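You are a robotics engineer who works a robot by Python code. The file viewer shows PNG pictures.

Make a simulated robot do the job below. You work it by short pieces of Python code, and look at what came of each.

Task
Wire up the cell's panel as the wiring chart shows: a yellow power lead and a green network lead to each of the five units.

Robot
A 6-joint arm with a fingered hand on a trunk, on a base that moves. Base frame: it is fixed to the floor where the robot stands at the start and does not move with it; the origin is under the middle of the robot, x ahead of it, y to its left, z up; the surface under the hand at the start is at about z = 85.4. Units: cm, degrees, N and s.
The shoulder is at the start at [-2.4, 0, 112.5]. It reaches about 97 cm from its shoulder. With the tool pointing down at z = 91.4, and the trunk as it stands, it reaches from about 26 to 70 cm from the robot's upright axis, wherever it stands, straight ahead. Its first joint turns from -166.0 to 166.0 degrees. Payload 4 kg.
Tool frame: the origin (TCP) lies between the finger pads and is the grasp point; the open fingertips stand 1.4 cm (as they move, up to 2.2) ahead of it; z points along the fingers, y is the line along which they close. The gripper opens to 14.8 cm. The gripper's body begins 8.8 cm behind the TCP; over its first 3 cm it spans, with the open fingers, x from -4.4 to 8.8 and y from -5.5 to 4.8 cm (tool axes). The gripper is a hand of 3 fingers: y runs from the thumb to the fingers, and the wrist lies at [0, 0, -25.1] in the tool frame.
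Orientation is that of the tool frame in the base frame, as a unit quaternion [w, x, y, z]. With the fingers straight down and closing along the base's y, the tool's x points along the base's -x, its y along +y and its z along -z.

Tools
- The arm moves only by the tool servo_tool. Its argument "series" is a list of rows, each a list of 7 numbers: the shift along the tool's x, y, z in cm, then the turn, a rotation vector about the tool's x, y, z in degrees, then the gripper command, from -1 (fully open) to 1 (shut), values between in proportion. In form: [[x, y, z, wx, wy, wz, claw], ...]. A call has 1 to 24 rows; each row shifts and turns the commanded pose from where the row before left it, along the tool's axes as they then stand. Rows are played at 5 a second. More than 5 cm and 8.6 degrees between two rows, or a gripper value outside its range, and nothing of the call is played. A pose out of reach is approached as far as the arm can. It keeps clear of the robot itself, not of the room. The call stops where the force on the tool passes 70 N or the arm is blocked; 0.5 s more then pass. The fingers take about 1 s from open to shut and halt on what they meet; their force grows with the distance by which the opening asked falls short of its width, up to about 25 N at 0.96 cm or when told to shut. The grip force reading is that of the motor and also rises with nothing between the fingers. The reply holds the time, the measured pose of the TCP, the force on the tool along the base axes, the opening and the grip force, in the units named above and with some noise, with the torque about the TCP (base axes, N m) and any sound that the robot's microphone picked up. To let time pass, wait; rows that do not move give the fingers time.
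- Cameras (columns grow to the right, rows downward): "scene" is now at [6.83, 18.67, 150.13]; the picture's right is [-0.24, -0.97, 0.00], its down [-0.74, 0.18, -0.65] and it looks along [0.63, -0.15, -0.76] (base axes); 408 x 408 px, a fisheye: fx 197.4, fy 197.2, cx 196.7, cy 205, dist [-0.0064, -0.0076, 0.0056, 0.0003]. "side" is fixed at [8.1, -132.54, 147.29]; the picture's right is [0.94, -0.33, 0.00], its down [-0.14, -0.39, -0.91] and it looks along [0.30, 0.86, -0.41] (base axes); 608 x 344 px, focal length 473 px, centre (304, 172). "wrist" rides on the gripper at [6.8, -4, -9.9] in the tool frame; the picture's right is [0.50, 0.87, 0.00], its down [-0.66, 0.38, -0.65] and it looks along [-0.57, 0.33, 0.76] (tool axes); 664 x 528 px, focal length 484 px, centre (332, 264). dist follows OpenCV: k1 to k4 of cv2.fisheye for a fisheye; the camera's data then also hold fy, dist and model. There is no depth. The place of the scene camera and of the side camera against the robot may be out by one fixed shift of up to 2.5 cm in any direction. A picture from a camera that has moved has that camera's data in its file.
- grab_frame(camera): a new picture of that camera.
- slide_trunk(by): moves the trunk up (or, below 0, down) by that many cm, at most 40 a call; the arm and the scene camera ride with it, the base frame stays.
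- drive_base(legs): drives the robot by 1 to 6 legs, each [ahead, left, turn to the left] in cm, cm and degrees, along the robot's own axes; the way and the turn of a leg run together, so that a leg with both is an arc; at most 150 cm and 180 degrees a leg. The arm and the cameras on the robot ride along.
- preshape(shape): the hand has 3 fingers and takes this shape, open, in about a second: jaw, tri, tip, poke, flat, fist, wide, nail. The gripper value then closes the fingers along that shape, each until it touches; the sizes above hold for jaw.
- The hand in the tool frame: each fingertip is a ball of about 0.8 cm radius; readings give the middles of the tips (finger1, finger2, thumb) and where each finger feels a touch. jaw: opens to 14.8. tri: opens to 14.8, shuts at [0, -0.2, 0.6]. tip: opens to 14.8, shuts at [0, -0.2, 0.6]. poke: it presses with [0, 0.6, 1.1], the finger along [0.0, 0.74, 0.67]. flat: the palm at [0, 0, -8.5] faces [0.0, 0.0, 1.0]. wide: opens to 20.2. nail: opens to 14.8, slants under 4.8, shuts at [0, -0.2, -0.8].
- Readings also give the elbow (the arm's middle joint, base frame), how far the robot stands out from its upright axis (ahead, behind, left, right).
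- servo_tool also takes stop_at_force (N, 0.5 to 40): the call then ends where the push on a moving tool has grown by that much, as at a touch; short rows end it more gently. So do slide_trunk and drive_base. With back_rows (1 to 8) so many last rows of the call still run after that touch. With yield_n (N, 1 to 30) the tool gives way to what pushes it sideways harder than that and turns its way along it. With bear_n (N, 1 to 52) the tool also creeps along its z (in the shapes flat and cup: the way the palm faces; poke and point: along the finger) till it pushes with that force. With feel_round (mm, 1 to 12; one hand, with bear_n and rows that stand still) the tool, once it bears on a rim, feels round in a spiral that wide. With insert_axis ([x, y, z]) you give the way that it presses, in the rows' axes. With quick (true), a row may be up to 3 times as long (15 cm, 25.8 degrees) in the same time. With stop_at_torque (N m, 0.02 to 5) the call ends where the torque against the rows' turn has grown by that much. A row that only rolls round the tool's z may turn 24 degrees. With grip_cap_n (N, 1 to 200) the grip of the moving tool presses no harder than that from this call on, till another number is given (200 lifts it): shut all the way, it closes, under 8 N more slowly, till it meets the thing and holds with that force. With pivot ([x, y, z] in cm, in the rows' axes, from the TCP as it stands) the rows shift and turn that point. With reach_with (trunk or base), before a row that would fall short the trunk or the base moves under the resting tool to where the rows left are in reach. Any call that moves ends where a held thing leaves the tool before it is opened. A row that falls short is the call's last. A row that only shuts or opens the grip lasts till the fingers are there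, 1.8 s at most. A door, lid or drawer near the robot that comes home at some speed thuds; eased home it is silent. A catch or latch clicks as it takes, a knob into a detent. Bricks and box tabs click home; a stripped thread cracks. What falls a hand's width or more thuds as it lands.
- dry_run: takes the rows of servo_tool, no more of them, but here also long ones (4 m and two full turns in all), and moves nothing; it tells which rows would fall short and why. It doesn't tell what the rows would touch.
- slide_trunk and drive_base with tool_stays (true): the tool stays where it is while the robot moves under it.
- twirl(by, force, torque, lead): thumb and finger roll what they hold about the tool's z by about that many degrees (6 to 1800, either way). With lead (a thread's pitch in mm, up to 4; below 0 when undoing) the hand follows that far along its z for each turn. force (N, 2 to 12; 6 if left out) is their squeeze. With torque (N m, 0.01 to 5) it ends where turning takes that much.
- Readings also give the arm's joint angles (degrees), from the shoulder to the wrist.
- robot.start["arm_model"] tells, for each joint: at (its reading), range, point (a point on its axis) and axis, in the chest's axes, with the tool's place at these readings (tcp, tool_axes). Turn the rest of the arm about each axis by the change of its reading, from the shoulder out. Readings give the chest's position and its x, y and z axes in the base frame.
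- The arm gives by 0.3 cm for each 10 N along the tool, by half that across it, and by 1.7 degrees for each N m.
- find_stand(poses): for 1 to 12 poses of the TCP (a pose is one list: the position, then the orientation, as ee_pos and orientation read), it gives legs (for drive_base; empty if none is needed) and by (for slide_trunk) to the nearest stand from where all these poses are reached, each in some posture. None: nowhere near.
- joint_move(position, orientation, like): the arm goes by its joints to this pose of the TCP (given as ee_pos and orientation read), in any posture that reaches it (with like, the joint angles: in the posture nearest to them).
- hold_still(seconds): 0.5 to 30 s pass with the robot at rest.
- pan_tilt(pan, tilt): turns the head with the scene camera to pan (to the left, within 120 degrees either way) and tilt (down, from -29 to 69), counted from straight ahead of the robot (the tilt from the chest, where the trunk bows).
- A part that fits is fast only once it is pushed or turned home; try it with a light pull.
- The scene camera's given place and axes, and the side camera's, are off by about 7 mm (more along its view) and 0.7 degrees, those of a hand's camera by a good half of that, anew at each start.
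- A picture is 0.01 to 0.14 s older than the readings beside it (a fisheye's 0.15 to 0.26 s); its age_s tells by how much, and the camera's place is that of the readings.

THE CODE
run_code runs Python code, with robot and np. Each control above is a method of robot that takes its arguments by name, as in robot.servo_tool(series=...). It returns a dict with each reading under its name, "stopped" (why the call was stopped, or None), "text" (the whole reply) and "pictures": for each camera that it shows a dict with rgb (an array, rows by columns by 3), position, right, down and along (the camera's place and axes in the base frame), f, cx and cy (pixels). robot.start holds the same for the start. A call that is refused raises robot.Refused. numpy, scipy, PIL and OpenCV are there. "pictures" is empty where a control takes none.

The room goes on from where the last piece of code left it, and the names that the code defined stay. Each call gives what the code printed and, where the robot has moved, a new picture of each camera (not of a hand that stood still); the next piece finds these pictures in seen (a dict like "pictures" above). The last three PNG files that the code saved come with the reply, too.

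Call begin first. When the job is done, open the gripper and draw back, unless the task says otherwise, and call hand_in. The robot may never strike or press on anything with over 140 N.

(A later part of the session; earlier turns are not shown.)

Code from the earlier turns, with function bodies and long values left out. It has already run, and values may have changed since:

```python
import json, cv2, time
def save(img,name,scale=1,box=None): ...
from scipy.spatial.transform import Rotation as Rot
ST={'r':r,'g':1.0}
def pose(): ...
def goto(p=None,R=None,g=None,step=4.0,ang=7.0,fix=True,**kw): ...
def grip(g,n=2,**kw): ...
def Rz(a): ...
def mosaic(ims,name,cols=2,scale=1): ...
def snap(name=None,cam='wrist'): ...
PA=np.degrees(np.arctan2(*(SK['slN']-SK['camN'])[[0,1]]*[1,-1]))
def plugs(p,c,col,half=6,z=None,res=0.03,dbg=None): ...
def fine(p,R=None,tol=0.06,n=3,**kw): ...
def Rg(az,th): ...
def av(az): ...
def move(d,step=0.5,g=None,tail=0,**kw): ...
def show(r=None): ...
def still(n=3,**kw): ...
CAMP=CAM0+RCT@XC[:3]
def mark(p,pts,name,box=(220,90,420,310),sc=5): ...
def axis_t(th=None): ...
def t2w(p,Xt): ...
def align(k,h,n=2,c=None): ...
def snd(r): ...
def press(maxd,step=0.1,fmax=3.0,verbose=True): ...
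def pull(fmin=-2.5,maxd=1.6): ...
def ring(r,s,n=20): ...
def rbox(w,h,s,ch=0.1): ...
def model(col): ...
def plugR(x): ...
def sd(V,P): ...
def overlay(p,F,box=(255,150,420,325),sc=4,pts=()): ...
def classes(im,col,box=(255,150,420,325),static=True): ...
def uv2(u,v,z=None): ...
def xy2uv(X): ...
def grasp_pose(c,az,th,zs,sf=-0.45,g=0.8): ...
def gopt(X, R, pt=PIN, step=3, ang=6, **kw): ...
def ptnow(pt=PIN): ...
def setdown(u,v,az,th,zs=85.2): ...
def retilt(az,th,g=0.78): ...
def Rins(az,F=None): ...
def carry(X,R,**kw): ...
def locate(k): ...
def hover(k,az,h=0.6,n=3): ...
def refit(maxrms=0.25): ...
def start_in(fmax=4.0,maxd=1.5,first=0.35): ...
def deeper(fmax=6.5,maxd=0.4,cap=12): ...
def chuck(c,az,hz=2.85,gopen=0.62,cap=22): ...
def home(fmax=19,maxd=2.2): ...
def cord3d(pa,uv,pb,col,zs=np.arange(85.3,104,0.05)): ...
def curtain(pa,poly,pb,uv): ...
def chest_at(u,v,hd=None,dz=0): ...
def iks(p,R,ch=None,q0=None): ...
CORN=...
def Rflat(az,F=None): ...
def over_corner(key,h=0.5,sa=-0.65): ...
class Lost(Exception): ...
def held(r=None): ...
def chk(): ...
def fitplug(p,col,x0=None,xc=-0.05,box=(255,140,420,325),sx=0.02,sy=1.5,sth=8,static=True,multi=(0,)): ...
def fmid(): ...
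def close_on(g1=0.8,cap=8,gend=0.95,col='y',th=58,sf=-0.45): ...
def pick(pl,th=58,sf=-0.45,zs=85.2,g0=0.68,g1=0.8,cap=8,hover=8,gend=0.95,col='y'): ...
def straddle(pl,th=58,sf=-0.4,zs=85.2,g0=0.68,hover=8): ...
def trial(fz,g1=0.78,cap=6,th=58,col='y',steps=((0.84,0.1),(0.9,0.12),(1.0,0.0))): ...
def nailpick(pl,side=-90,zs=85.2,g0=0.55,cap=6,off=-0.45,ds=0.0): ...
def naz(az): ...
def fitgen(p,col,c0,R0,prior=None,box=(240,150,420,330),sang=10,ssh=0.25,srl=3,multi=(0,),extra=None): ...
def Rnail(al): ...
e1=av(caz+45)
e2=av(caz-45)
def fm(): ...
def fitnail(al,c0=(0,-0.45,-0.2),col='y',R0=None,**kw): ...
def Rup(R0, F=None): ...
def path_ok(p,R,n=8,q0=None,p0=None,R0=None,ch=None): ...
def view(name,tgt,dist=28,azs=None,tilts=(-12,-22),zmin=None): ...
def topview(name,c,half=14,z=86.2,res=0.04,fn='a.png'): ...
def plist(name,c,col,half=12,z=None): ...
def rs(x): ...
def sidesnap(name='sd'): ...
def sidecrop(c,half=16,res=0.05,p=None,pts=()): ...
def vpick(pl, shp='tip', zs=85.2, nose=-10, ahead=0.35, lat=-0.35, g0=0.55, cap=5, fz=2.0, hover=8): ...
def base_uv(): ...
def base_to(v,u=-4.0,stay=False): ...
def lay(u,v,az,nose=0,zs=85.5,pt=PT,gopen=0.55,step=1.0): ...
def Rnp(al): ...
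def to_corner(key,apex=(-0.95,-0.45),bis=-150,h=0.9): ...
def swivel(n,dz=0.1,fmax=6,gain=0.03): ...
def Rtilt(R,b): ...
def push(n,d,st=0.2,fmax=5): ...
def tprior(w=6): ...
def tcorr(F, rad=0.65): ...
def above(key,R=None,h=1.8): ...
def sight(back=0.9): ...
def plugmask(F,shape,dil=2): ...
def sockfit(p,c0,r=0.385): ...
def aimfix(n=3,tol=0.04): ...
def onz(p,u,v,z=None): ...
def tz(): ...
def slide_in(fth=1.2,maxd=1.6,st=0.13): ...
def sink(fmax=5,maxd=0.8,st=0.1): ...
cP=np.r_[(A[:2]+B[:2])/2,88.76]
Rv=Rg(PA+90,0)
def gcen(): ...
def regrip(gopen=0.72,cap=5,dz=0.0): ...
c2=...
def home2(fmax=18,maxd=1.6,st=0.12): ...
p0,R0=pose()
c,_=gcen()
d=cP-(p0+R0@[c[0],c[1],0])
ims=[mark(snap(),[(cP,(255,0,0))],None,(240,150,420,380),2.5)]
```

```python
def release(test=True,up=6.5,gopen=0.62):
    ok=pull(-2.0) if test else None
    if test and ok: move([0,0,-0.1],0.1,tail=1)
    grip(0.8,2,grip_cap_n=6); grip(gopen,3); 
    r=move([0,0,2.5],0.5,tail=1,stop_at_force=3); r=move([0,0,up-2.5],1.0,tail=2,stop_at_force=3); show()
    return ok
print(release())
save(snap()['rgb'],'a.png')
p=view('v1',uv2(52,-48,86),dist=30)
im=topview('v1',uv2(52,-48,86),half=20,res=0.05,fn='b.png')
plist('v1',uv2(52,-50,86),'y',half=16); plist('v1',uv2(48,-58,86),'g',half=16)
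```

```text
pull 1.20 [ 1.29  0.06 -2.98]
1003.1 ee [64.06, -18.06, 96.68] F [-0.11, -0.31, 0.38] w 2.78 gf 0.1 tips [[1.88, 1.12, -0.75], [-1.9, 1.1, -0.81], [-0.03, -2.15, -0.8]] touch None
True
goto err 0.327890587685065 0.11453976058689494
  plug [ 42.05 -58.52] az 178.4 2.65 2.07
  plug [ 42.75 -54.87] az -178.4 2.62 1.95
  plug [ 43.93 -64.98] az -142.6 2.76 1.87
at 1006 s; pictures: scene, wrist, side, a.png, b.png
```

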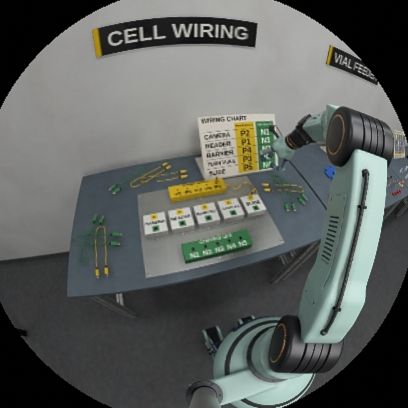

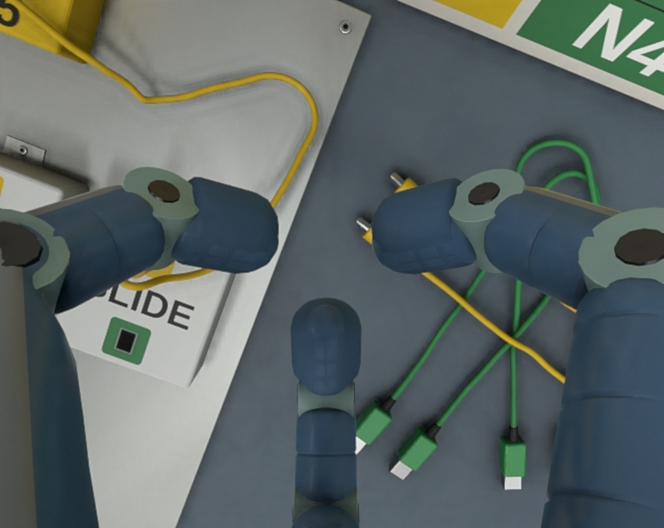

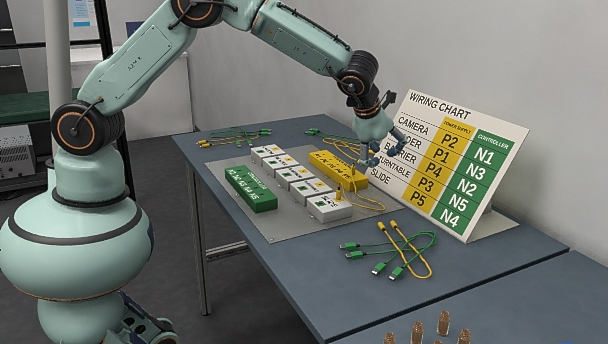

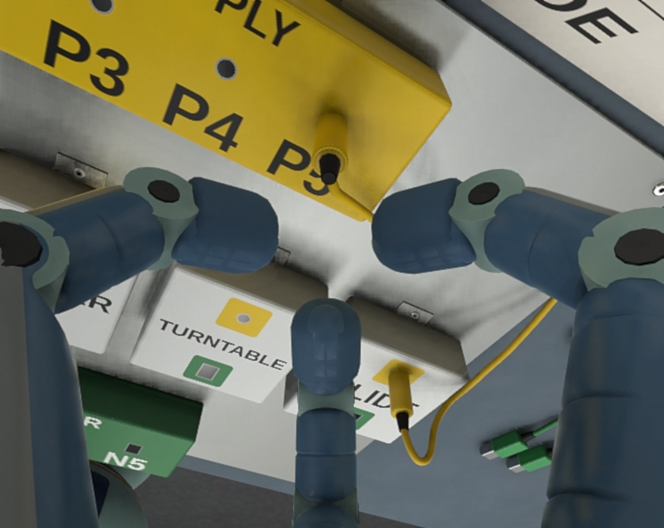

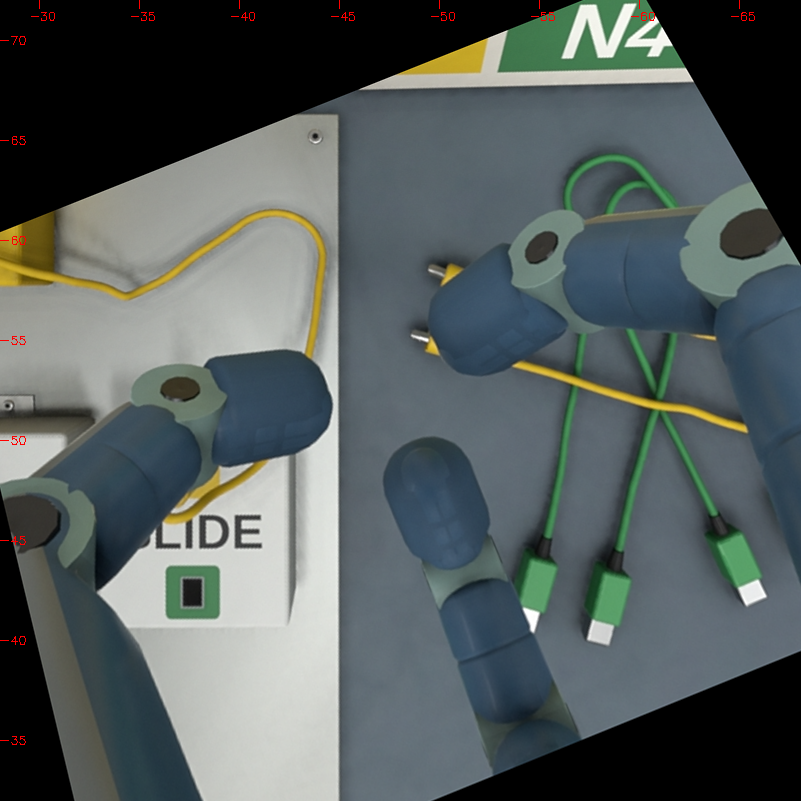

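```python
grip(-1,6,grip_cap_n=6); still(1); p=snap('v1')
im=topview('v1',uv2(52,-55,86),half=16,res=0.05,fn='b.png')
Y=plist('v1',uv2(54,-52,86),'y',half=12); G=plist('v1',uv2(44,-60,86),'g',half=14)
print(CORN, base_uv())
```

```text
plug [ 54.67 -50.76] az 80.6 2.75 1.34
  plug [ 57.77 -51.53] az 76.4 2.76 1.33
  plug [ 42.05 -58.52] az 178.7 2.67 2.05
  plug [ 43.94 -64.97] az -142.3 2.79 1.87
  plug [ 42.74 -54.85] az 179.2 2.65 1.95
  plug [ 46.02 -67.85] az -147.7 2.75 1.53
{'R': (array([ 47.34, -36.63,  88.76]), np.float64(52.641338111163506)), 'L': (array([40.67, 12.4 , 88.76]), np.float64(-37.358661888836494)), 'CR': (array([ 32.53, -26.26,  88.76]), np.float64(52.641338111163506)), 'CL': (array([29.19, -1.55, 88.76]), np.float64(-37.358661888836494)), 'RR': (array([ 56.01, -35.47,  88.76]), np.float64(142.6413381111635))} [ -4.19 -21.59]
at 1009 s; pictures: scene, wrist, side, b.png
```

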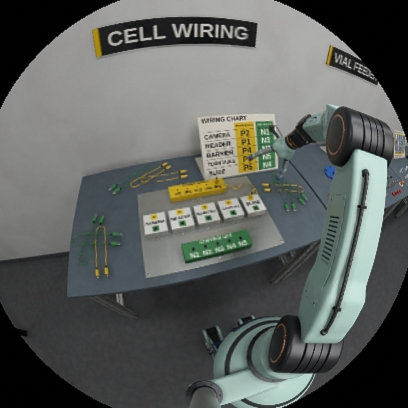

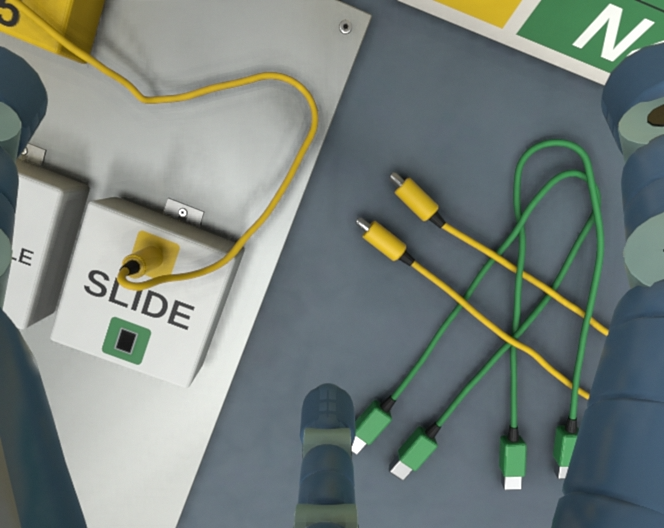

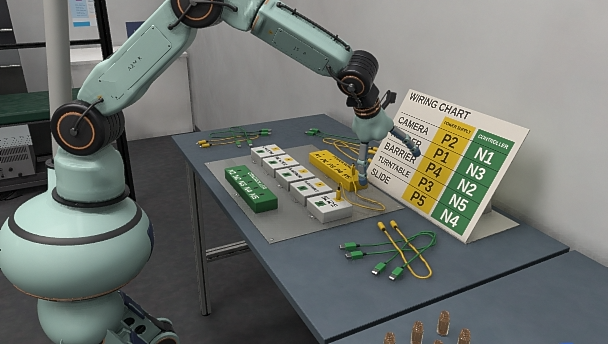

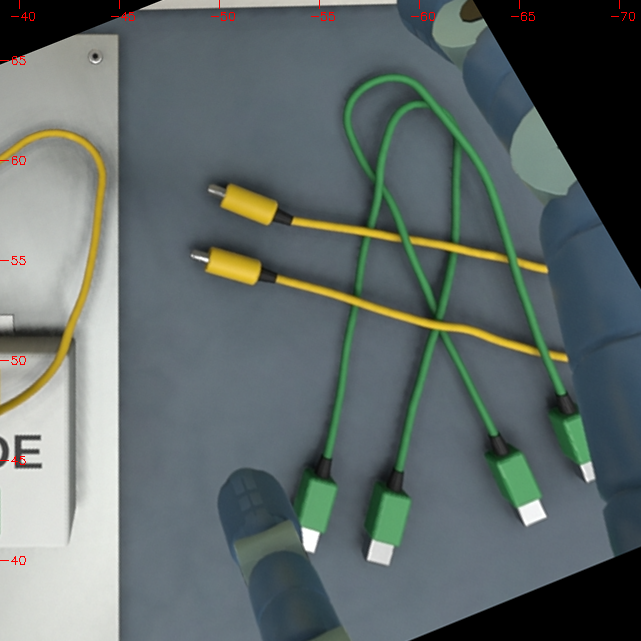

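```python
grip(0.6,5)
goto(uv2(50,-48,101),Rg(170,0))
base_to(-33,stay=True)
pl=Y[0]; print(pl)
def look_plug(pl,col,h=9,R=None):
    # re-measure the plug from above in the picking posture
    R=Rg(pl['az']+90,0) if R is None else R
    goto(np.r_[pl['c'][:2],85.2+h]+R@[-1.5,1.0,0],R); still(2); p=snap('lk')
    L=plugs(p,pl['c'],col,half=4,z=85.87 if col=='y' else 85.78)
    return p,L
p,L=look_plug(pl,'y'); print(L)
save(mark(p,[(pl['c'],(255,0,0))],None,(150,20,510,330),2),'a.png')
```

```text
base None [ -3.97 -32.91] 7.4 [55.73, -40.8, 100.92]
{'c': array([ 60.93, -43.04,  85.9 ]), 'az': 80.55059673543978, 'L': 2.75, 'W': 1.34}
goto err 0.3756438762763928 0.259751287754837
[{'c': array([ 60.97, -42.83,  85.87]), 'az': 81.79056443249816, 'L': 2.74, 'W': 1.32}, {'c': array([ 64.17, -43.2 ,  85.87]), 'az': 79.80472815134758, 'L': 2.83, 'W': 1.39}]
at 1020 s; pictures: scene, wrist, side, a.png
```

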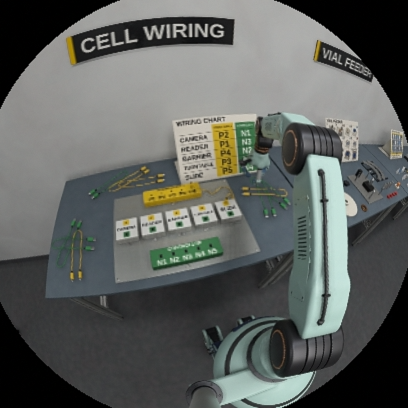

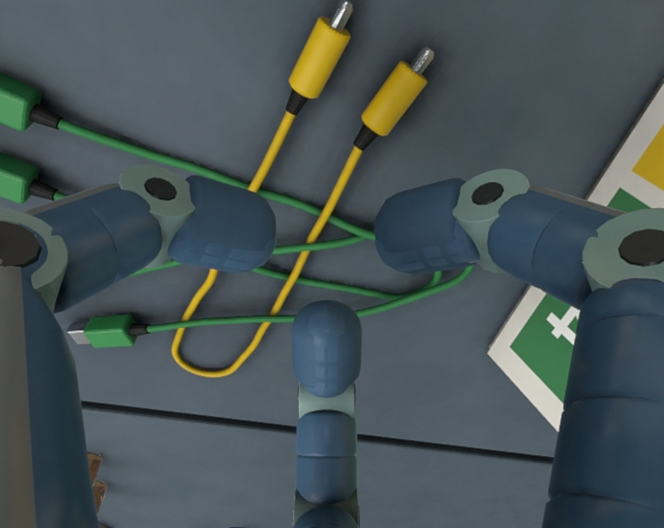

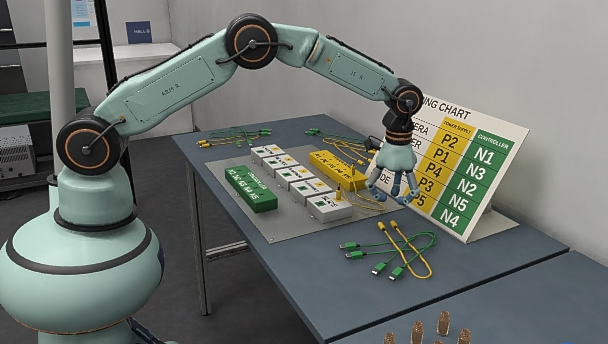

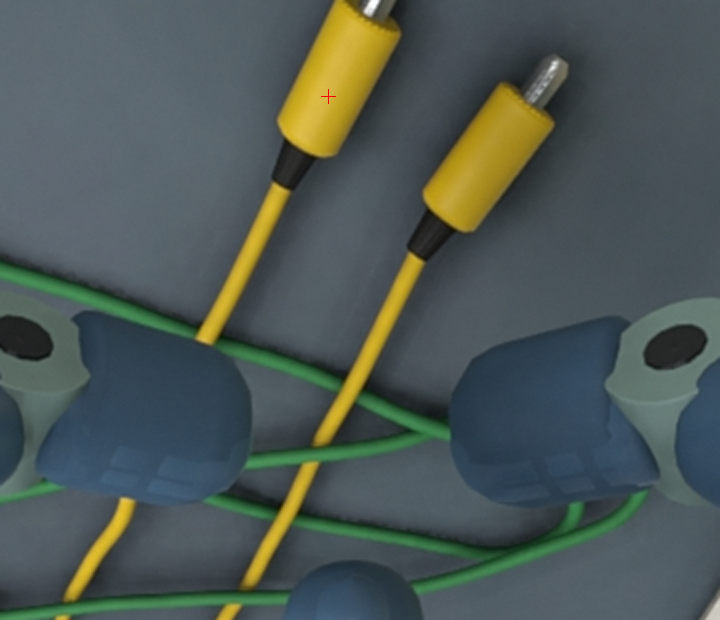

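```python
vpick(L[0],'nail',85.2,nose=0,ahead=0,lat=-0.45,g0=0.6,cap=6,fz=2.5,hover=6)
grip(1.0,2,grip_cap_n=6); chk()
move([0,0,5.5],0.8,tail=2); show()
```

```text
1035.7 ee [61.46, -43.03, 85.05] F [0.05, -0.16, 2.57] w 2.97 gf 0.1 tips [[2.0, 1.2, -0.83], [-2.03, 1.07, -0.91], [0.04, -2.18, -0.78]] touch [None, [-1.71, 0.74, -0.01], [0.05, -2.3, -0.04]]
1037.2 ee [61.55, -43.0, 84.91] F [0.03, -0.34, 1.68] w 1.66 gf 4.5 tips [[1.06, 0.62, -1.05], [-1.24, 0.56, -1.04], [-0.03, -1.56, -0.9]] touch [[0.91, 0.05, -0.94], [-0.69, 0.23, -0.93], [-0.08, -1.19, -0.82]]
1038.1 ee [61.65, -42.93, 85.54] F [-0.49, 0.17, 0.45] w 1.61 gf 4.0 tips [[1.06, 0.62, -1.05], [-1.24, 0.56, -1.04], [-0.03, -1.56, -0.9]] touch [[1.02, 0.06, -0.94], [-0.72, 0.2, -0.88], [0.13, -1.15, -0.8]]
1038.9 ee [61.65, -42.93, 85.53] F [-0.25, 0.16, -0.33] w 1.39 gf 5.4 tips [[0.88, 0.58, -1.04], [-0.99, 0.68, -0.87], [-0.07, -1.46, -0.98]] touch [[0.79, -0.02, -0.83], [-0.75, 0.18, -0.92], [0.07, -1.26, -0.79]]
1041.4 ee [61.68, -42.93, 91.17] F [-0.27, -0.12, -0.06] w 1.29 gf 4.1 tips [[1.0, 0.7, -1.04], [-0.99, 0.68, -0.87], [0.04, -1.49, -0.71]] touch [[0.86, 0.06, -0.87], [-0.77, 0.17, -0.75], [0.11, -1.23, -0.72]]
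at 1041 s; pictures: scene, wrist, side, pick.png
```

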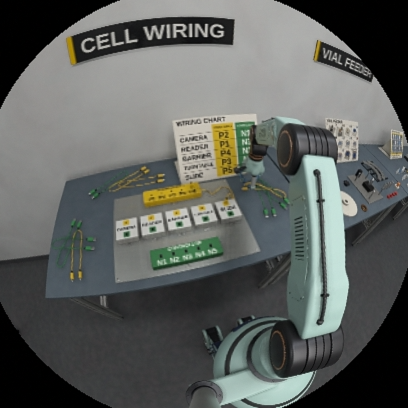

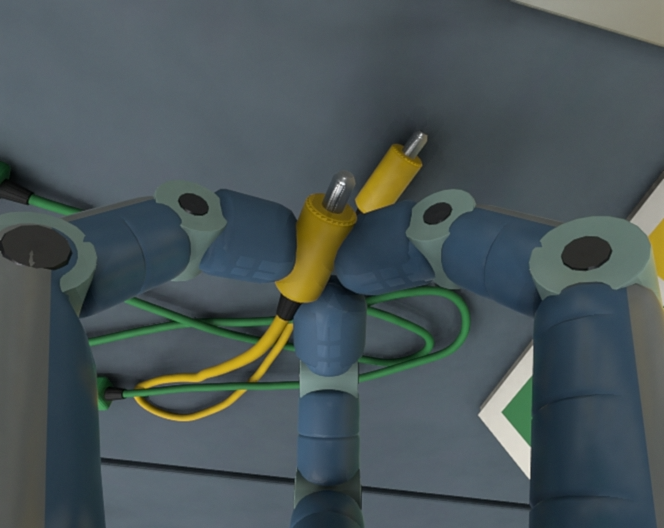

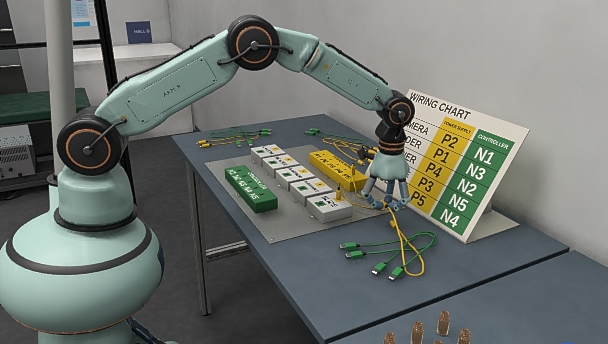

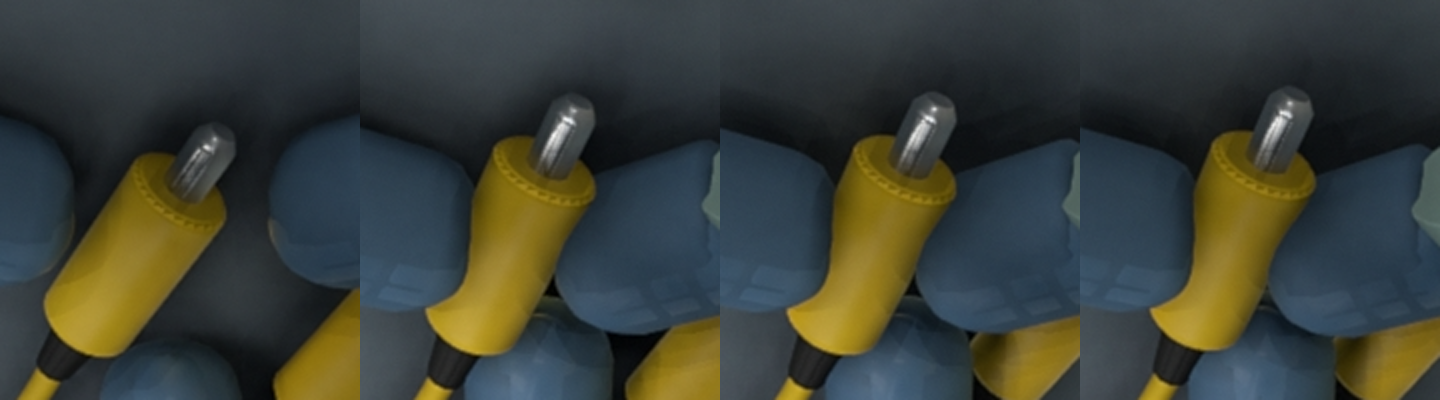

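```python
def thumb_az(R=None):
    R=pose()[1] if R is None else R; return np.degrees(np.arctan2(-R[1,1],-R[0,1]))
def turn_to(az,p=None,step=3.0,**kw):
    # vertical hand to thumb azimuth az, going the way that joint 6 allows
    p0,R0=pose(); p=p0 if p is None else np.array(p,float); b=ST['r']['robot x, y, heading']
    rad=lambda q:np.degrees(np.arctan2(q[1]-b[1],q[0]-b[0]))
    a0=rad(p0)+(thumb_az()-rad(p0))%360; a1=rad(p)+(az-rad(p))%360
    rel=(az-rad(p))%360
    if rel<10.5 or rel>349.5: raise Lost('dead zone %.0f'%rel)
    n=max(1,int(np.ceil(abs(a1-a0)/100)))
    for i in range(1,n+1):
        r=goto(p0+(p-p0)*i/n,Rg(a0+(a1-a0)*i/n,0),step=step,**kw)
        if r['stopped']: break
    return r
C,caz=CORN['R']; Rc=Rg(caz-160+90,0)
turn_to(caz-160+90,C+[0,0,4.5]+Rc@[3,1.2,0],step=2); chk(); still(2)
p=snap(); e1=av(caz+45);e2=av(caz-45)
ims=[mark(p,[(C,(255,0,0))]+[(C+k*e,(255,0,0)) for k in(1.5,3) for e in(e1,e2)],None,(180,130,440,370),2)]
ims.append(to_corner('R',apex=(-0.75,-0.4),bis=-160)); show()
mosaic(ims,'a.png',2)
```

```text
Traceback (most recent call last):
  File "code112", line 16, in <module>
    turn_to(caz-160+90,C+[0,0,4.5]+Rc@[3,1.2,0],step=2); chk(); still(2)
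    ~~~~~~~^^^^^^^^^^^^^^^^^^^^^^^^^^^^^^^^^^^^^^^^^^^^
  File "code112", line 9, in turn_to
    if rel<10.5 or rel>349.5: raise Lost('dead zone %.0f'%rel)
                              ^^^^^^^^^^^^^^^^^^^^^^^^^^^^^^^^
Lost: dead zone 350
at 1041 s; pictures: none, as the robot has not moved
```

```python
base_to(-41,stay=True); chk()
turn_to(caz-160+90,C+[0,0,4.5]+Rc@[3,1.2,0],step=2); chk(); still(2)
p=snap(); e1=av(caz+45);e2=av(caz-45)
ims=[mark(p,[(C,(255,0,0))]+[(C+k*e,(255,0,0)) for k in(1.5,3) for e in(e1,e2)],None,(180,130,440,370),2)]
ims.append(to_corner('R',apex=(-0.75,-0.4),bis=-160)); show()
mosaic(ims,'a.png',2)
```

```text
base None [ -3.78 -40.68] 7.9 [61.68, -42.97, 91.16]
1054.1 ee [46.89, -37.26, 89.76] F [-0.6, -0.3, 0.5] w 1.28 gf 4.4 tips [[1.0, 0.7, -1.04], [-1.03, 0.72, -0.93], [-0.08, -1.47, -0.84]] touch [[0.88, 0.06, -0.79], [-0.71, 0.11, -0.81], [0.1, -1.1, -0.69]]
at 1054 s; pictures: scene, wrist, side, a.png
```

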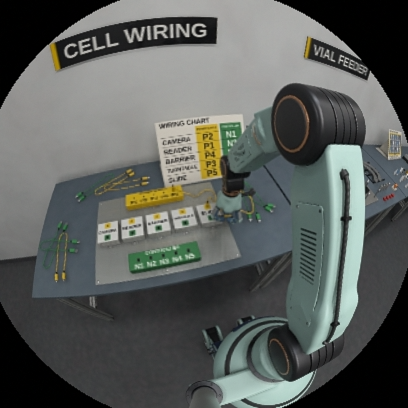

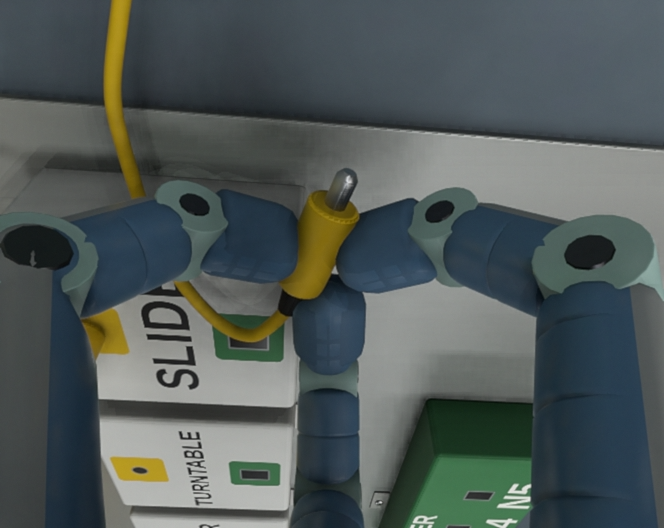

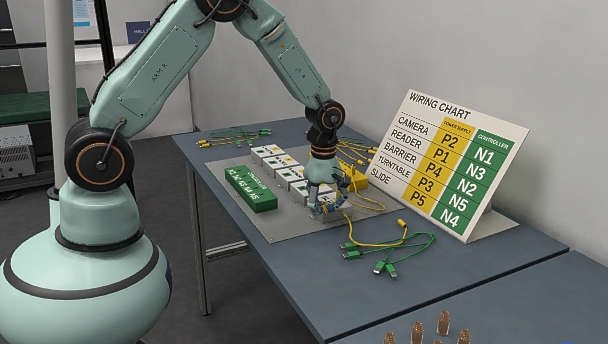

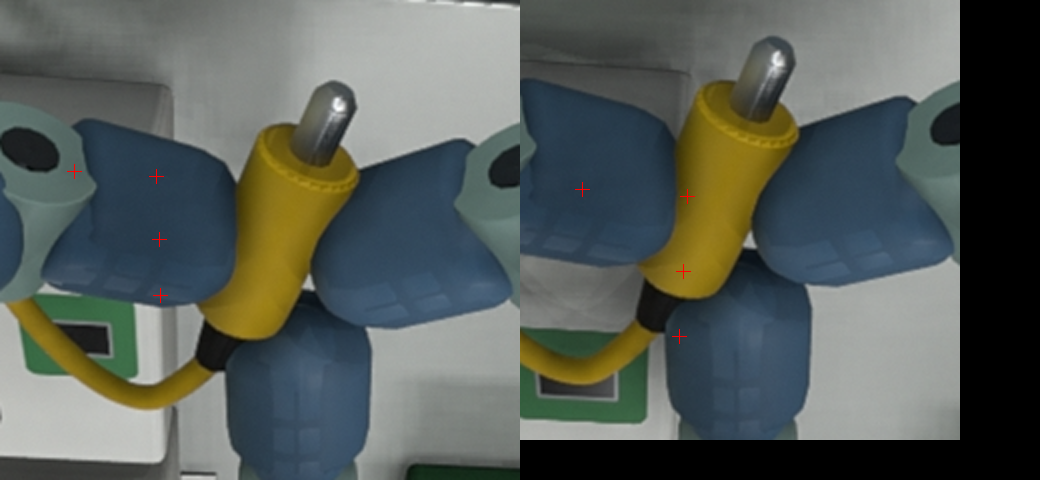

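```python
move([0,0,-0.6],0.3,tail=3)
ims=[swivel(7,0.12,7)]
ims.append(swivel(6,0.12,7))
mosaic(ims,'a.png',2)
```

```text
[-0.72 -0.24  0.28] [ 0.1 -0.4 -0.2]; [-0.75 -0.18  0.24] [0.4 0.2 0.2]; [-0.66 -0.32  0.04] [-0.1 -0.3 -0.1]; [-0.55 -0.33 -0.05] [ 0.  -0.3 -0.1]; [-0.6  -0.24 -0.23] [ 0.4  0.3 -1.9]; [-0.61 -0.25 -0.25] [ 0.1  0.1 -2.2]; [-0.74 -0.2  -0.3 ] [ 1.  -0.4 -4.3]; 
1062.1 ee [46.93, -37.28, 88.46] F [0.09, -1.06, 4.3] w 1.3 gf 6.0 tips [[0.92, 0.64, -1.02], [-0.85, 0.73, -0.92], [0.1, -1.44, -0.88]] touch [[0.87, -0.05, -0.81], [-0.64, 0.16, -0.92], [0.01, -1.14, -0.79]]
[-0.81 -0.23 -0.4 ] [ 0.8 -0.4 -4.2]; [-0.78 -0.26 -0.58] [ 0.7  0.3 -1.7]; [-0.86 -0.23 -0.91] [ 0.3 -0.3 -2. ]; [-0.83 -0.25 -0.99] [ 0.5 -0.5 -1.7]; [-0.88 -0.34 -0.91] [ 0.2 -0.3 -2. ]; [-0.81 -0.29 -1.13] [ 0.9  0.2 -0.7]; 
1067.5 ee [46.82, -37.32, 87.63] F [-0.51, -0.8, 0.73] w 1.27 gf 4.7 tips [[1.0, 0.63, -0.94], [-1.04, 0.62, -0.87], [-0.05, -1.49, -0.81]] touch [[0.78, 0.02, -0.58], [-0.69, 0.1, -1.0], [0.23, -1.01, -0.72]]
at 1068 s; pictures: scene, wrist, side, a.png
```

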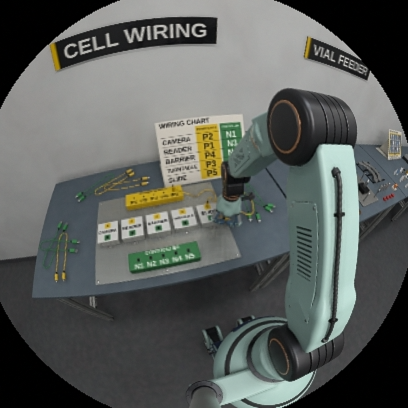

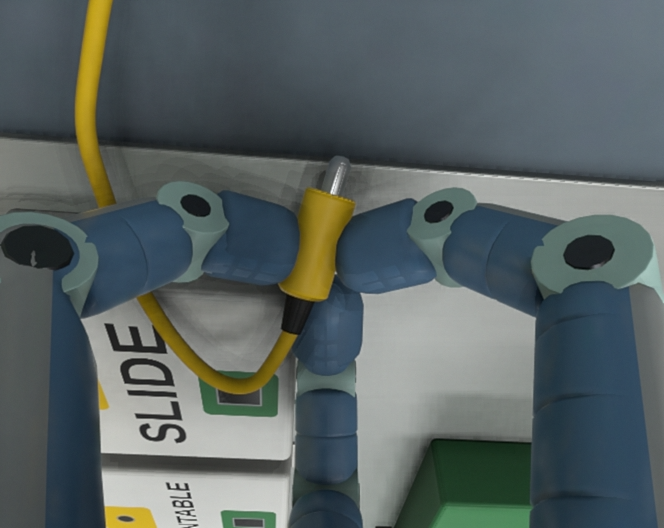

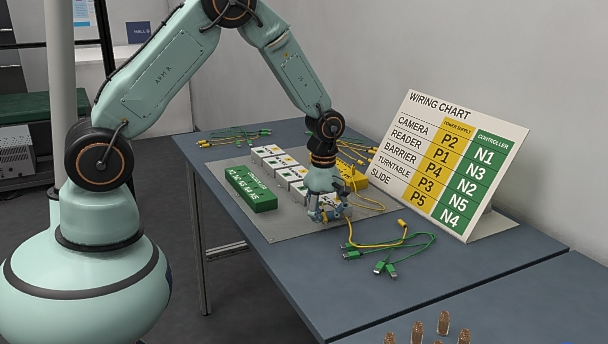

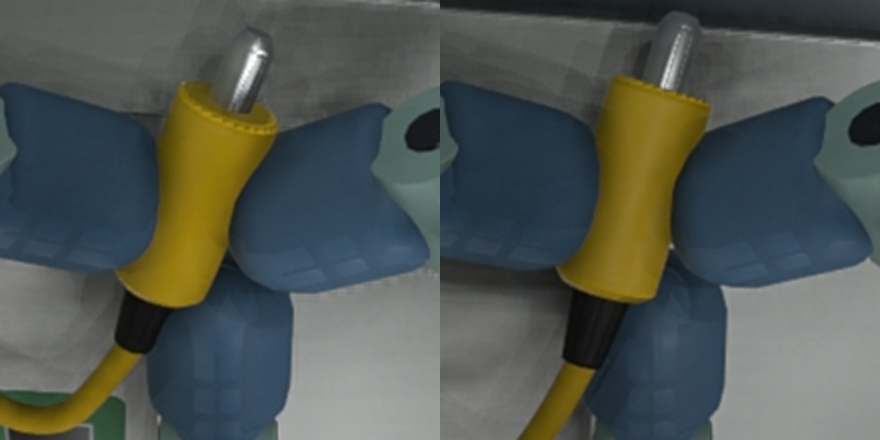

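```python
def off_corner():
    p0,R0=pose(); move(R0@[0.6,0.2,0]+[0,0,1.2],0.4); move([0,0,4.0],1.0,tail=1); chk()
def push_to(W,n,dist,st=0.2,fmax=4.5):
    out=[]
    for j in range(16):
        rem=(W-pose()[0])@n-dist
        if rem<0.07: break
        move(n*min(st,rem+0.03),0.3,tail=3); f=fm(); out.append('%.2f:%.1f,%.1f'%((W-pose()[0])@n,f@n,f[2]))
        if -f@n>fmax or not held(): break
    print('; '.join(out)); show(); return mark(snap(),[],None,(240,140,420,340),2)
def wall1(W,naz_,d1=1.15,h=0.55,b=20):
    n=av(naz_); Rv=Rg(naz_+90,0); Rt=Rtilt(Rv,b)
    turn_to(naz_+90,W-n*3.3+[0,0,3.8],step=2); chk()
    goto(W-n*3.1+[0,0,2.2],Rt,step=1); r=fine(W-n*2.9+[0,0,h],Rt,step=0.6,stop_at_force=4); chk()
    if r['stopped']: raise Lost('touched')
    move(n*0.5,0.25,tail=1)
    return push_to(W,n,d1)
def wall2(W,naz_,d2=0.6,h=1.05,back=2.1):
    n=av(naz_); Rv=Rg(naz_+90,0)
    move(-n*0.4,0.2); fine(W-n*back+[0,0,h],Rv,step=0.3,ang=4); chk()
    im=mark(snap(),[],None,(240,140,420,340),2)
    return im,push_to(W,n,d2)
def wall_fit(W,naz_,col='y',al=85,back=1.0,up=0):
    n=av(naz_); move(-n*back+[0,0,up],0.25,tail=2); chk()
    im=fitnail(al,R0=Rnp(al),c0=(0.1,-0.25,0.0),col=col); k,T,c=tcorr(ST['F']); ST['T']=T; print('k %.3f'%k,'T',T,'c',c,'gcen',gcen()); return im
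off_corner()
W=uv2(43.6,-42.6,88.76); nz=PA+90
ims=[wall1(W,nz)]; chk()
ims+=list(wall2(W,nz)); chk()
ims.append(wall_fit(W,nz))
mosaic(ims,'a.png',4)
```

```text
2.20:-0.8,-0.2; 2.13:-1.9,0.1; 1.99:-2.1,0.2; 1.73:-3.4,0.8; 1.63:-6.2,2.1
1085.3 ee [48.94, -38.06, 89.45] F [0.6, -6.22, 2.07] w 1.06 gf 5.9 tips [[0.78, 0.61, -0.98], [-0.89, 0.7, -0.88], [-0.01, -1.55, -0.76]] touch [[0.6, 0.02, -0.43], [-0.47, 0.15, -1.17], [0.14, -1.09, -0.47]]
1.71:-0.3,0.3; 1.60:0.1,0.8; 1.44:0.1,0.0; 1.22:-0.6,1.0; 1.05:-0.6,0.7; 0.74:-0.2,0.3; 0.72:-0.5,0.1; 0.62:-0.1,0.3
1097.0 ee [49.02, -37.03, 89.79] F [-0.08, -0.11, 0.26] w 1.05 gf 4.0 tips [[0.98, 0.77, -1.0], [-0.94, 0.47, -0.9], [0.03, -1.4, -0.74]] touch [[0.7, 0.13, -0.78], [-0.42, 0.13, -1.12], [0.24, -0.97, -0.73]]
c [ 0.54 -0.46 -0.48] axis [ 0.64 -0.24  0.73] off z 42.9 tip [ 1.96 -1.    1.15] rms 0.25
k 0.984 T [ 2.04 -1.05  0.98] c [ 0.65 -0.51 -0.63] gcen (array([ 0.14, -0.16]), np.float64(1.2492232948175535))
at 1098 s; pictures: scene, wrist, side
```

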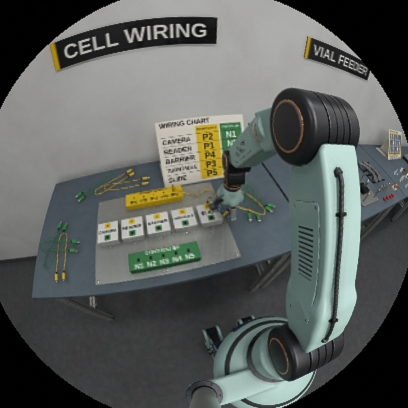

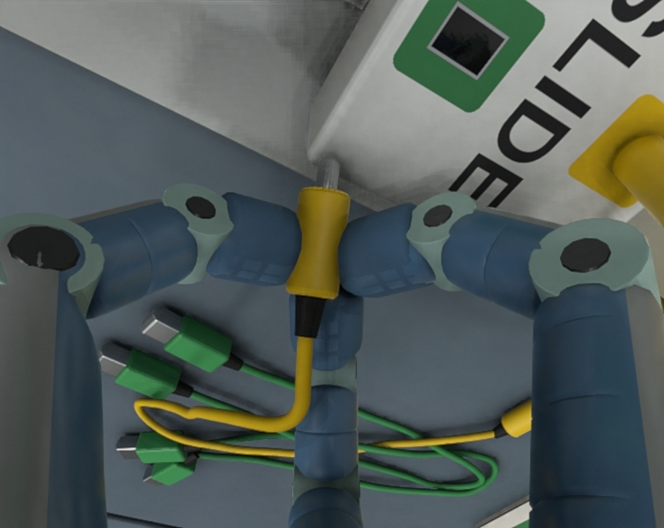

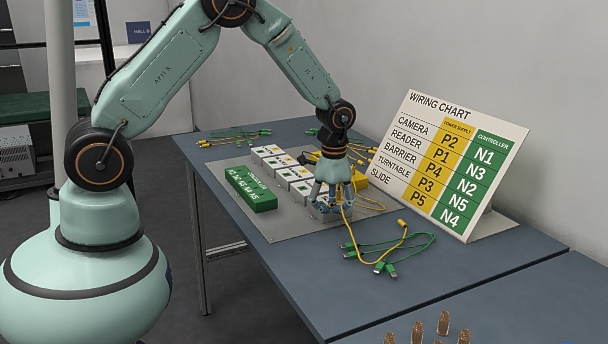

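```python
def refit2(col=None,show_=True):
    F0=ST['F']; col=col or F0['col']; p=snap('n1'); best=None
    a0=F0['R'][:,2]
    starts=[(F0['x'][:3],F0['R'])]+[((0.2,-0.3,-0.1),Rz(-15)@Rnp(al)) for al in(35,60,85)]
    for c0,R0 in starts:
        G=fitgen(p,col,c0,R0,sang=25,ssh=0.4,box=(240,140,420,350))
        if best is None or G['rms']<best['rms']-0.004: best=G
    ST['F']=G=best; k,T,c=tcorr(G); ST['T']=T; ST['pc']=c; a=G['R'][:,2]
    print('alpha %.0f psi %.0f rms %.2f k %.3f'%(np.degrees(np.arcsin(a[2])),np.degrees(np.arctan2(a[1],a[0])),G['rms'],k),'T',T,'c',c,'gcen',gcen()[0])
    return overlay(p,G,(240,140,420,350),2)
def nudge(W,naz_,fmax=8,left=8,bmax=20):
    n=av(naz_); a=ST['F']['R'][:,2]; T=ST['T']; al=np.degrees(np.arcsin(a[2])); psi=np.clip(np.degrees(np.arctan2(a[1],a[0])),-60,30)
    b=float(np.clip(62-al,0,bmax)); Rv=Rg(naz_+psi+90,0); ax=np.cross([0,0,1.],n); R=Rot.from_rotvec(ax*np.radians(b)).as_matrix()@Rv
    tips=np.array(ST['r']['fingertips']); low=max(-(R@t)[2] for t in tips)+0.8; dT=-(R@T)[2]
    h=max(low+0.2,min(dT-0.75,1.05)); G=T-a*(T[2]+0.8)/a[2]     # grasp point on the plug's axis
    L=np.linalg.norm(T-G); off=(R@(T-G))@n; print('b %.0f psi %.0f h %.2f pin below top %.2f off %.2f'%(b,psi,h,dT-h,off))
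    lat=np.cross([0,0,1.],n); P=W-n*((R@T)@n+0.7)-lat*((R@T)@lat)+[0,0,h]
    if np.linalg.norm(pose()[0]-P)>4 or np.degrees(Rot.from_matrix(pose()[1].T@R).magnitude())>50:
        turn_to(naz_+psi+90,P-n*0.3+[0,0,3.2],step=2); goto(P-n*0.2+[0,0,1.6],R,step=1)
    else:
        goto(P-n*0.2+[0,0,0.6],R,step=0.5,ang=5)
    chk(); r=fine(P,R,step=0.6,stop_at_force=4); chk()
    if r['stopped']: raise Lost('touched')
    f0=still(3); out=[]; s0=pose()[0]@n; sc=None; need=off-L*np.sin(np.radians(left if b==0 else 12))+0.1
    for j in range(18):
        move(n*0.2,0.3,tail=3); f=fm()-f0; s=pose()[0]@n-s0; out.append('%.2f:%.1f,%.1f'%(s,f@n,f[2]))
        if sc is None and -f@n>0.7: sc=min(s-0.15,1.0)
        if -f@n>fmax or not held() or s>(sc if sc is not None else 1.0)+need-0.08: break
    print('; '.join(out)); show(); im=mark(snap(),[],None,(240,140,420,350),2)
    move(-n*1.3,0.3,tail=2); chk()
    return [im,refit2()]
move(-av(nz)*1.0,0.3,tail=2)
ims=[refit2()]
W=uv2(43.6,-42.6,88.76)
ims+=nudge(W,nz)
mosaic(ims,'a.png',3)
```

```text
alpha 47 psi -21 rms 0.23 k 0.980 T [ 2.07 -1.06  0.94] c [ 0.68 -0.53 -0.66] gcen [ 0.14 -0.16]
b 15 psi -21 h 0.75 pin below top 0.75 off 1.11
goto err 0.331555080917052 0.09157298978325683
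0.13:0.1,-0.9; 0.42:0.1,-0.2; 0.66:-1.9,0.4; 0.82:-1.8,0.1; 1.01:-2.5,1.4; 1.13:-3.3,2.9; 1.46:-3.4,3.0
1110.5 ee [49.23, -37.56, 89.56] F [0.42, -3.46, 2.85] w 1.06 gf 6.1 tips [[0.76, 0.87, -0.97], [-0.58, 0.38, -1.2], [-0.01, -1.43, -0.89]] touch [[0.61, 0.21, -0.68], None, [0.22, -1.03, -0.41]]
alpha 58 psi -33 rms 0.17 k 0.982 T [ 1.61 -1.13  1.48] c [ 0.63 -0.5  -0.37] gcen [ 0.29 -0.17]
at 1112 s; pictures: scene, wrist, side, a.png
```

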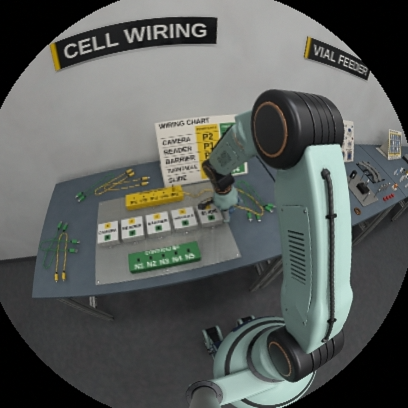

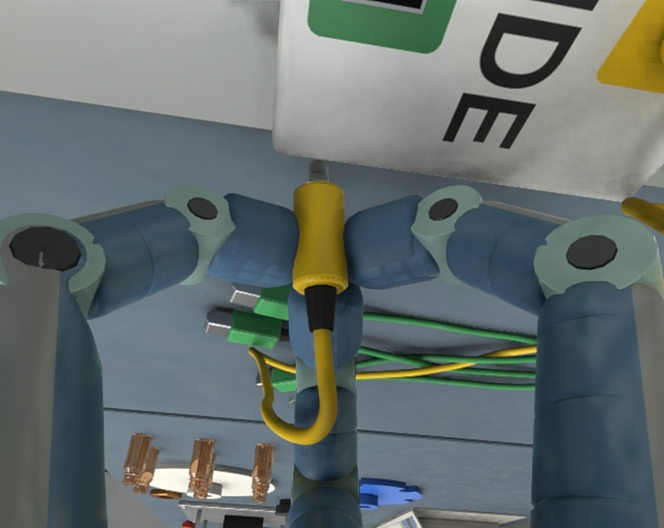

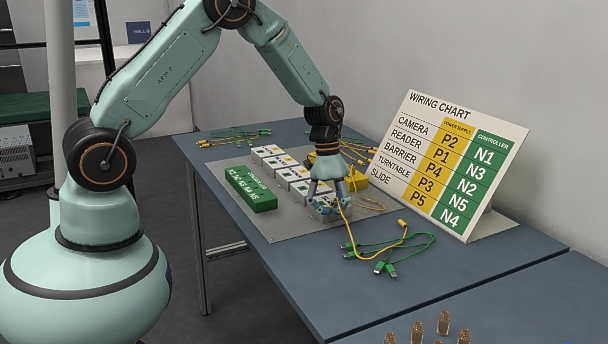

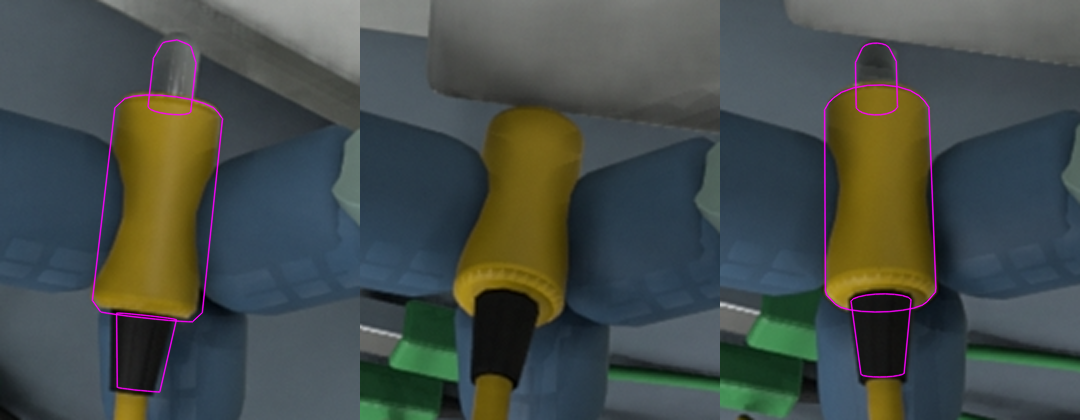

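```python
ims=nudge(W,nz,left=-3,bmax=0)
mosaic(ims,'a.png',3)
```

```text
b 0 psi -33 h 0.73 pin below top 0.75 off 1.43
0.18:0.4,0.3; 0.47:-0.2,0.4; 0.62:-1.0,0.4; 0.87:-0.8,0.4; 1.15:-0.1,0.1; 1.29:-0.7,1.2; 1.41:-1.2,1.8; 1.71:-2.6,2.9
1124.3 ee [49.16, -37.35, 89.65] F [0.71, -2.63, 2.51] w 0.31 gf 6.0 tips [[0.64, 0.42, -1.06], [-0.62, 0.4, -0.86], [-0.01, -0.81, -0.94]] touch [None, None, [0.15, -0.3, -0.58]]
STOPPED: stopped in row 4: the held thing left the tool; the commanded pose is now the measured one
1125.5 ee [49.24, -38.01, 89.62] F [0.3, -0.7, 1.0] w 0.02 gf 3.3 tips [[0.61, 0.42, -0.49], [-0.56, 0.37, -0.37], [-0.04, -0.6, -0.56]] touch None
Traceback (most recent call last):
  File "code117", line 1, in <module>
    ims=nudge(W,nz,left=-3,bmax=0)
  File "code116", line 30, in nudge
    move(-n*1.3,0.3,tail=2); chk()
                             ~~~^^
  File "code59", line 6, in chk
    if not held(): show(); raise Lost('plug not held')
                           ^^^^^^^^^^^^^^^^^^^^^^^^^^^
Lost: plug not held
at 1126 s; pictures: scene, wrist, side
```

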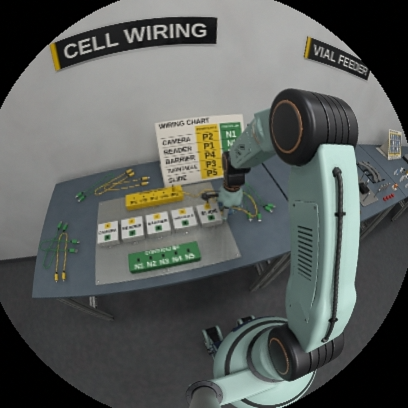

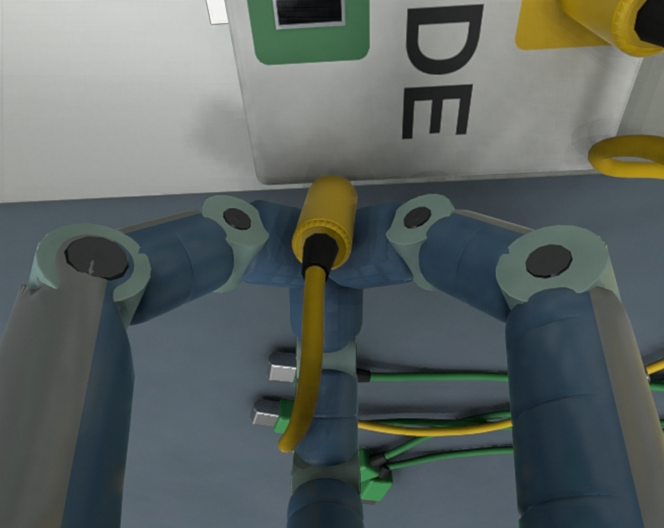

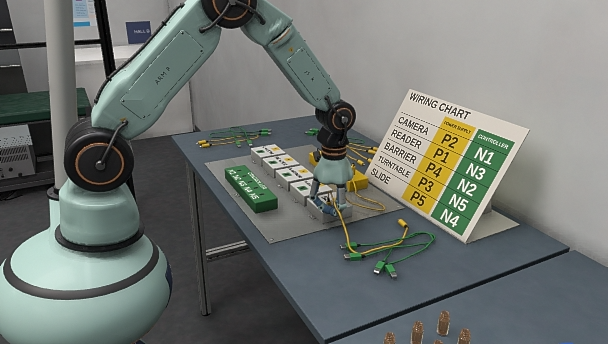

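```python
p=snap('n1'); best=None
for al in(60,75,90):
    G=fitgen(p,'y',(1.4,-0.7,-0.5),Rz(-15)@Rnp(al),sang=25,ssh=0.6,box=(240,140,420,350))
    print(G['x'],G['rms'])
    if best is None or G['rms']<best['rms']: best=G
G=best; k=0.97; T=CAMP+k*(G['tip']-CAMP); c=CAMP+k*(G['x'][:3]-CAMP); print(G['R'][:,2],T,c)
for X in(T,c): Xw=t2w(p,X); print(xy2uv(Xw),Xw[2]-88.76)
s=snap(None,'side')
mosaic([overlay(p,G,(240,140,420,350),3),cv2.resize(s['rgb'][160:280,290:410],None,fx=5,fy=5,interpolation=cv2.INTER_CUBIC)],'a.png',2); show()
```

```text
[  0.96  -0.45   0.14 -35.28   7.63   0.  ] 0.1205469482415273
[  0.95  -0.43   0.26 -22.73   7.44  -0.  ] 0.10269615870739286
[ 0.96 -0.44  0.21 -7.24  7.22 -0.  ] 0.10227761280297654
[-0.09  0.15  0.98] [ 0.96 -0.22  2.03] [ 1.15 -0.55 -0.09]
[ 44.17 -43.36] -1.2863754300746848
[ 43.99 -43.02] 0.836490203196746
1125.5 ee [49.24, -38.01, 89.62] F [0.3, -0.7, 1.0] w 0.02 gf 3.3 tips [[0.61, 0.42, -0.49], [-0.56, 0.37, -0.37], [-0.04, -0.6, -0.56]] touch None
at 1126 s; pictures: a.png
```

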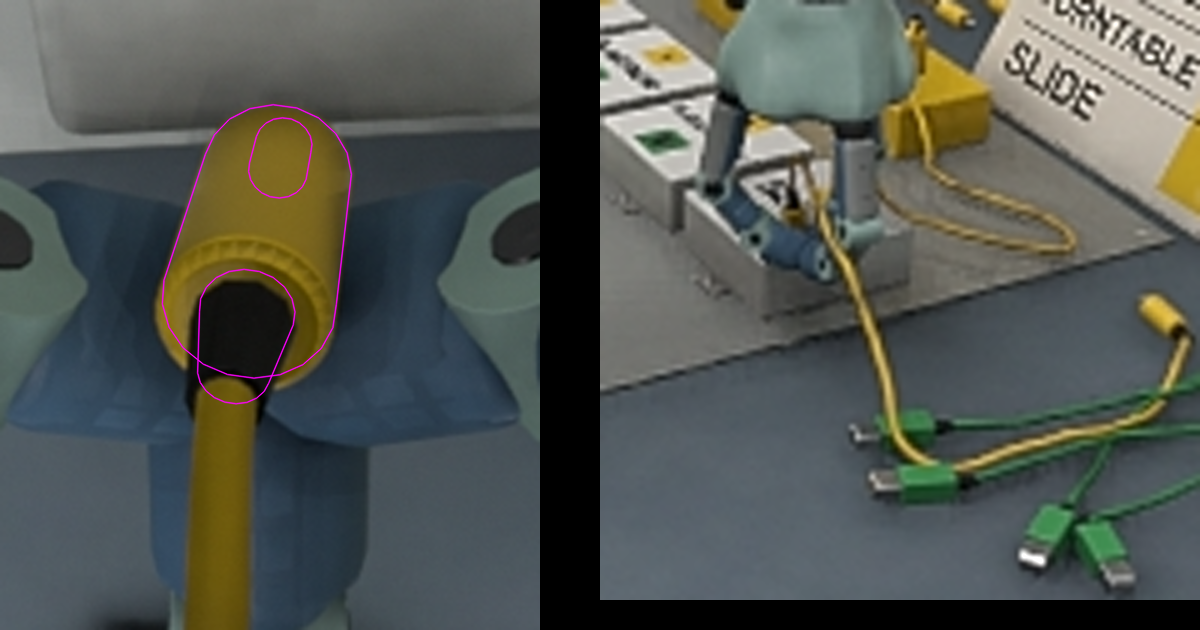

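```python
move(-av(nz)*4.5+av(PA)*1.5,0.4,tail=2); show()
s=snap(None,'side')
mosaic([mark(snap(),[],None,(200,100,460,400),2),cv2.resize(s['rgb'][160:280,290:410],None,fx=5,fy=5,interpolation=cv2.INTER_CUBIC)],'a.png',2)
```

```text
1128.5 ee [51.37, -42.47, 89.51] F [-0.42, -0.15, -0.01] w 0.02 gf 6.0 tips [[0.64, 0.48, -0.65], [-0.65, 0.36, -0.46], [0.0, -0.67, -0.58]] touch None
at 1129 s; pictures: scene, wrist, side, a.png
```

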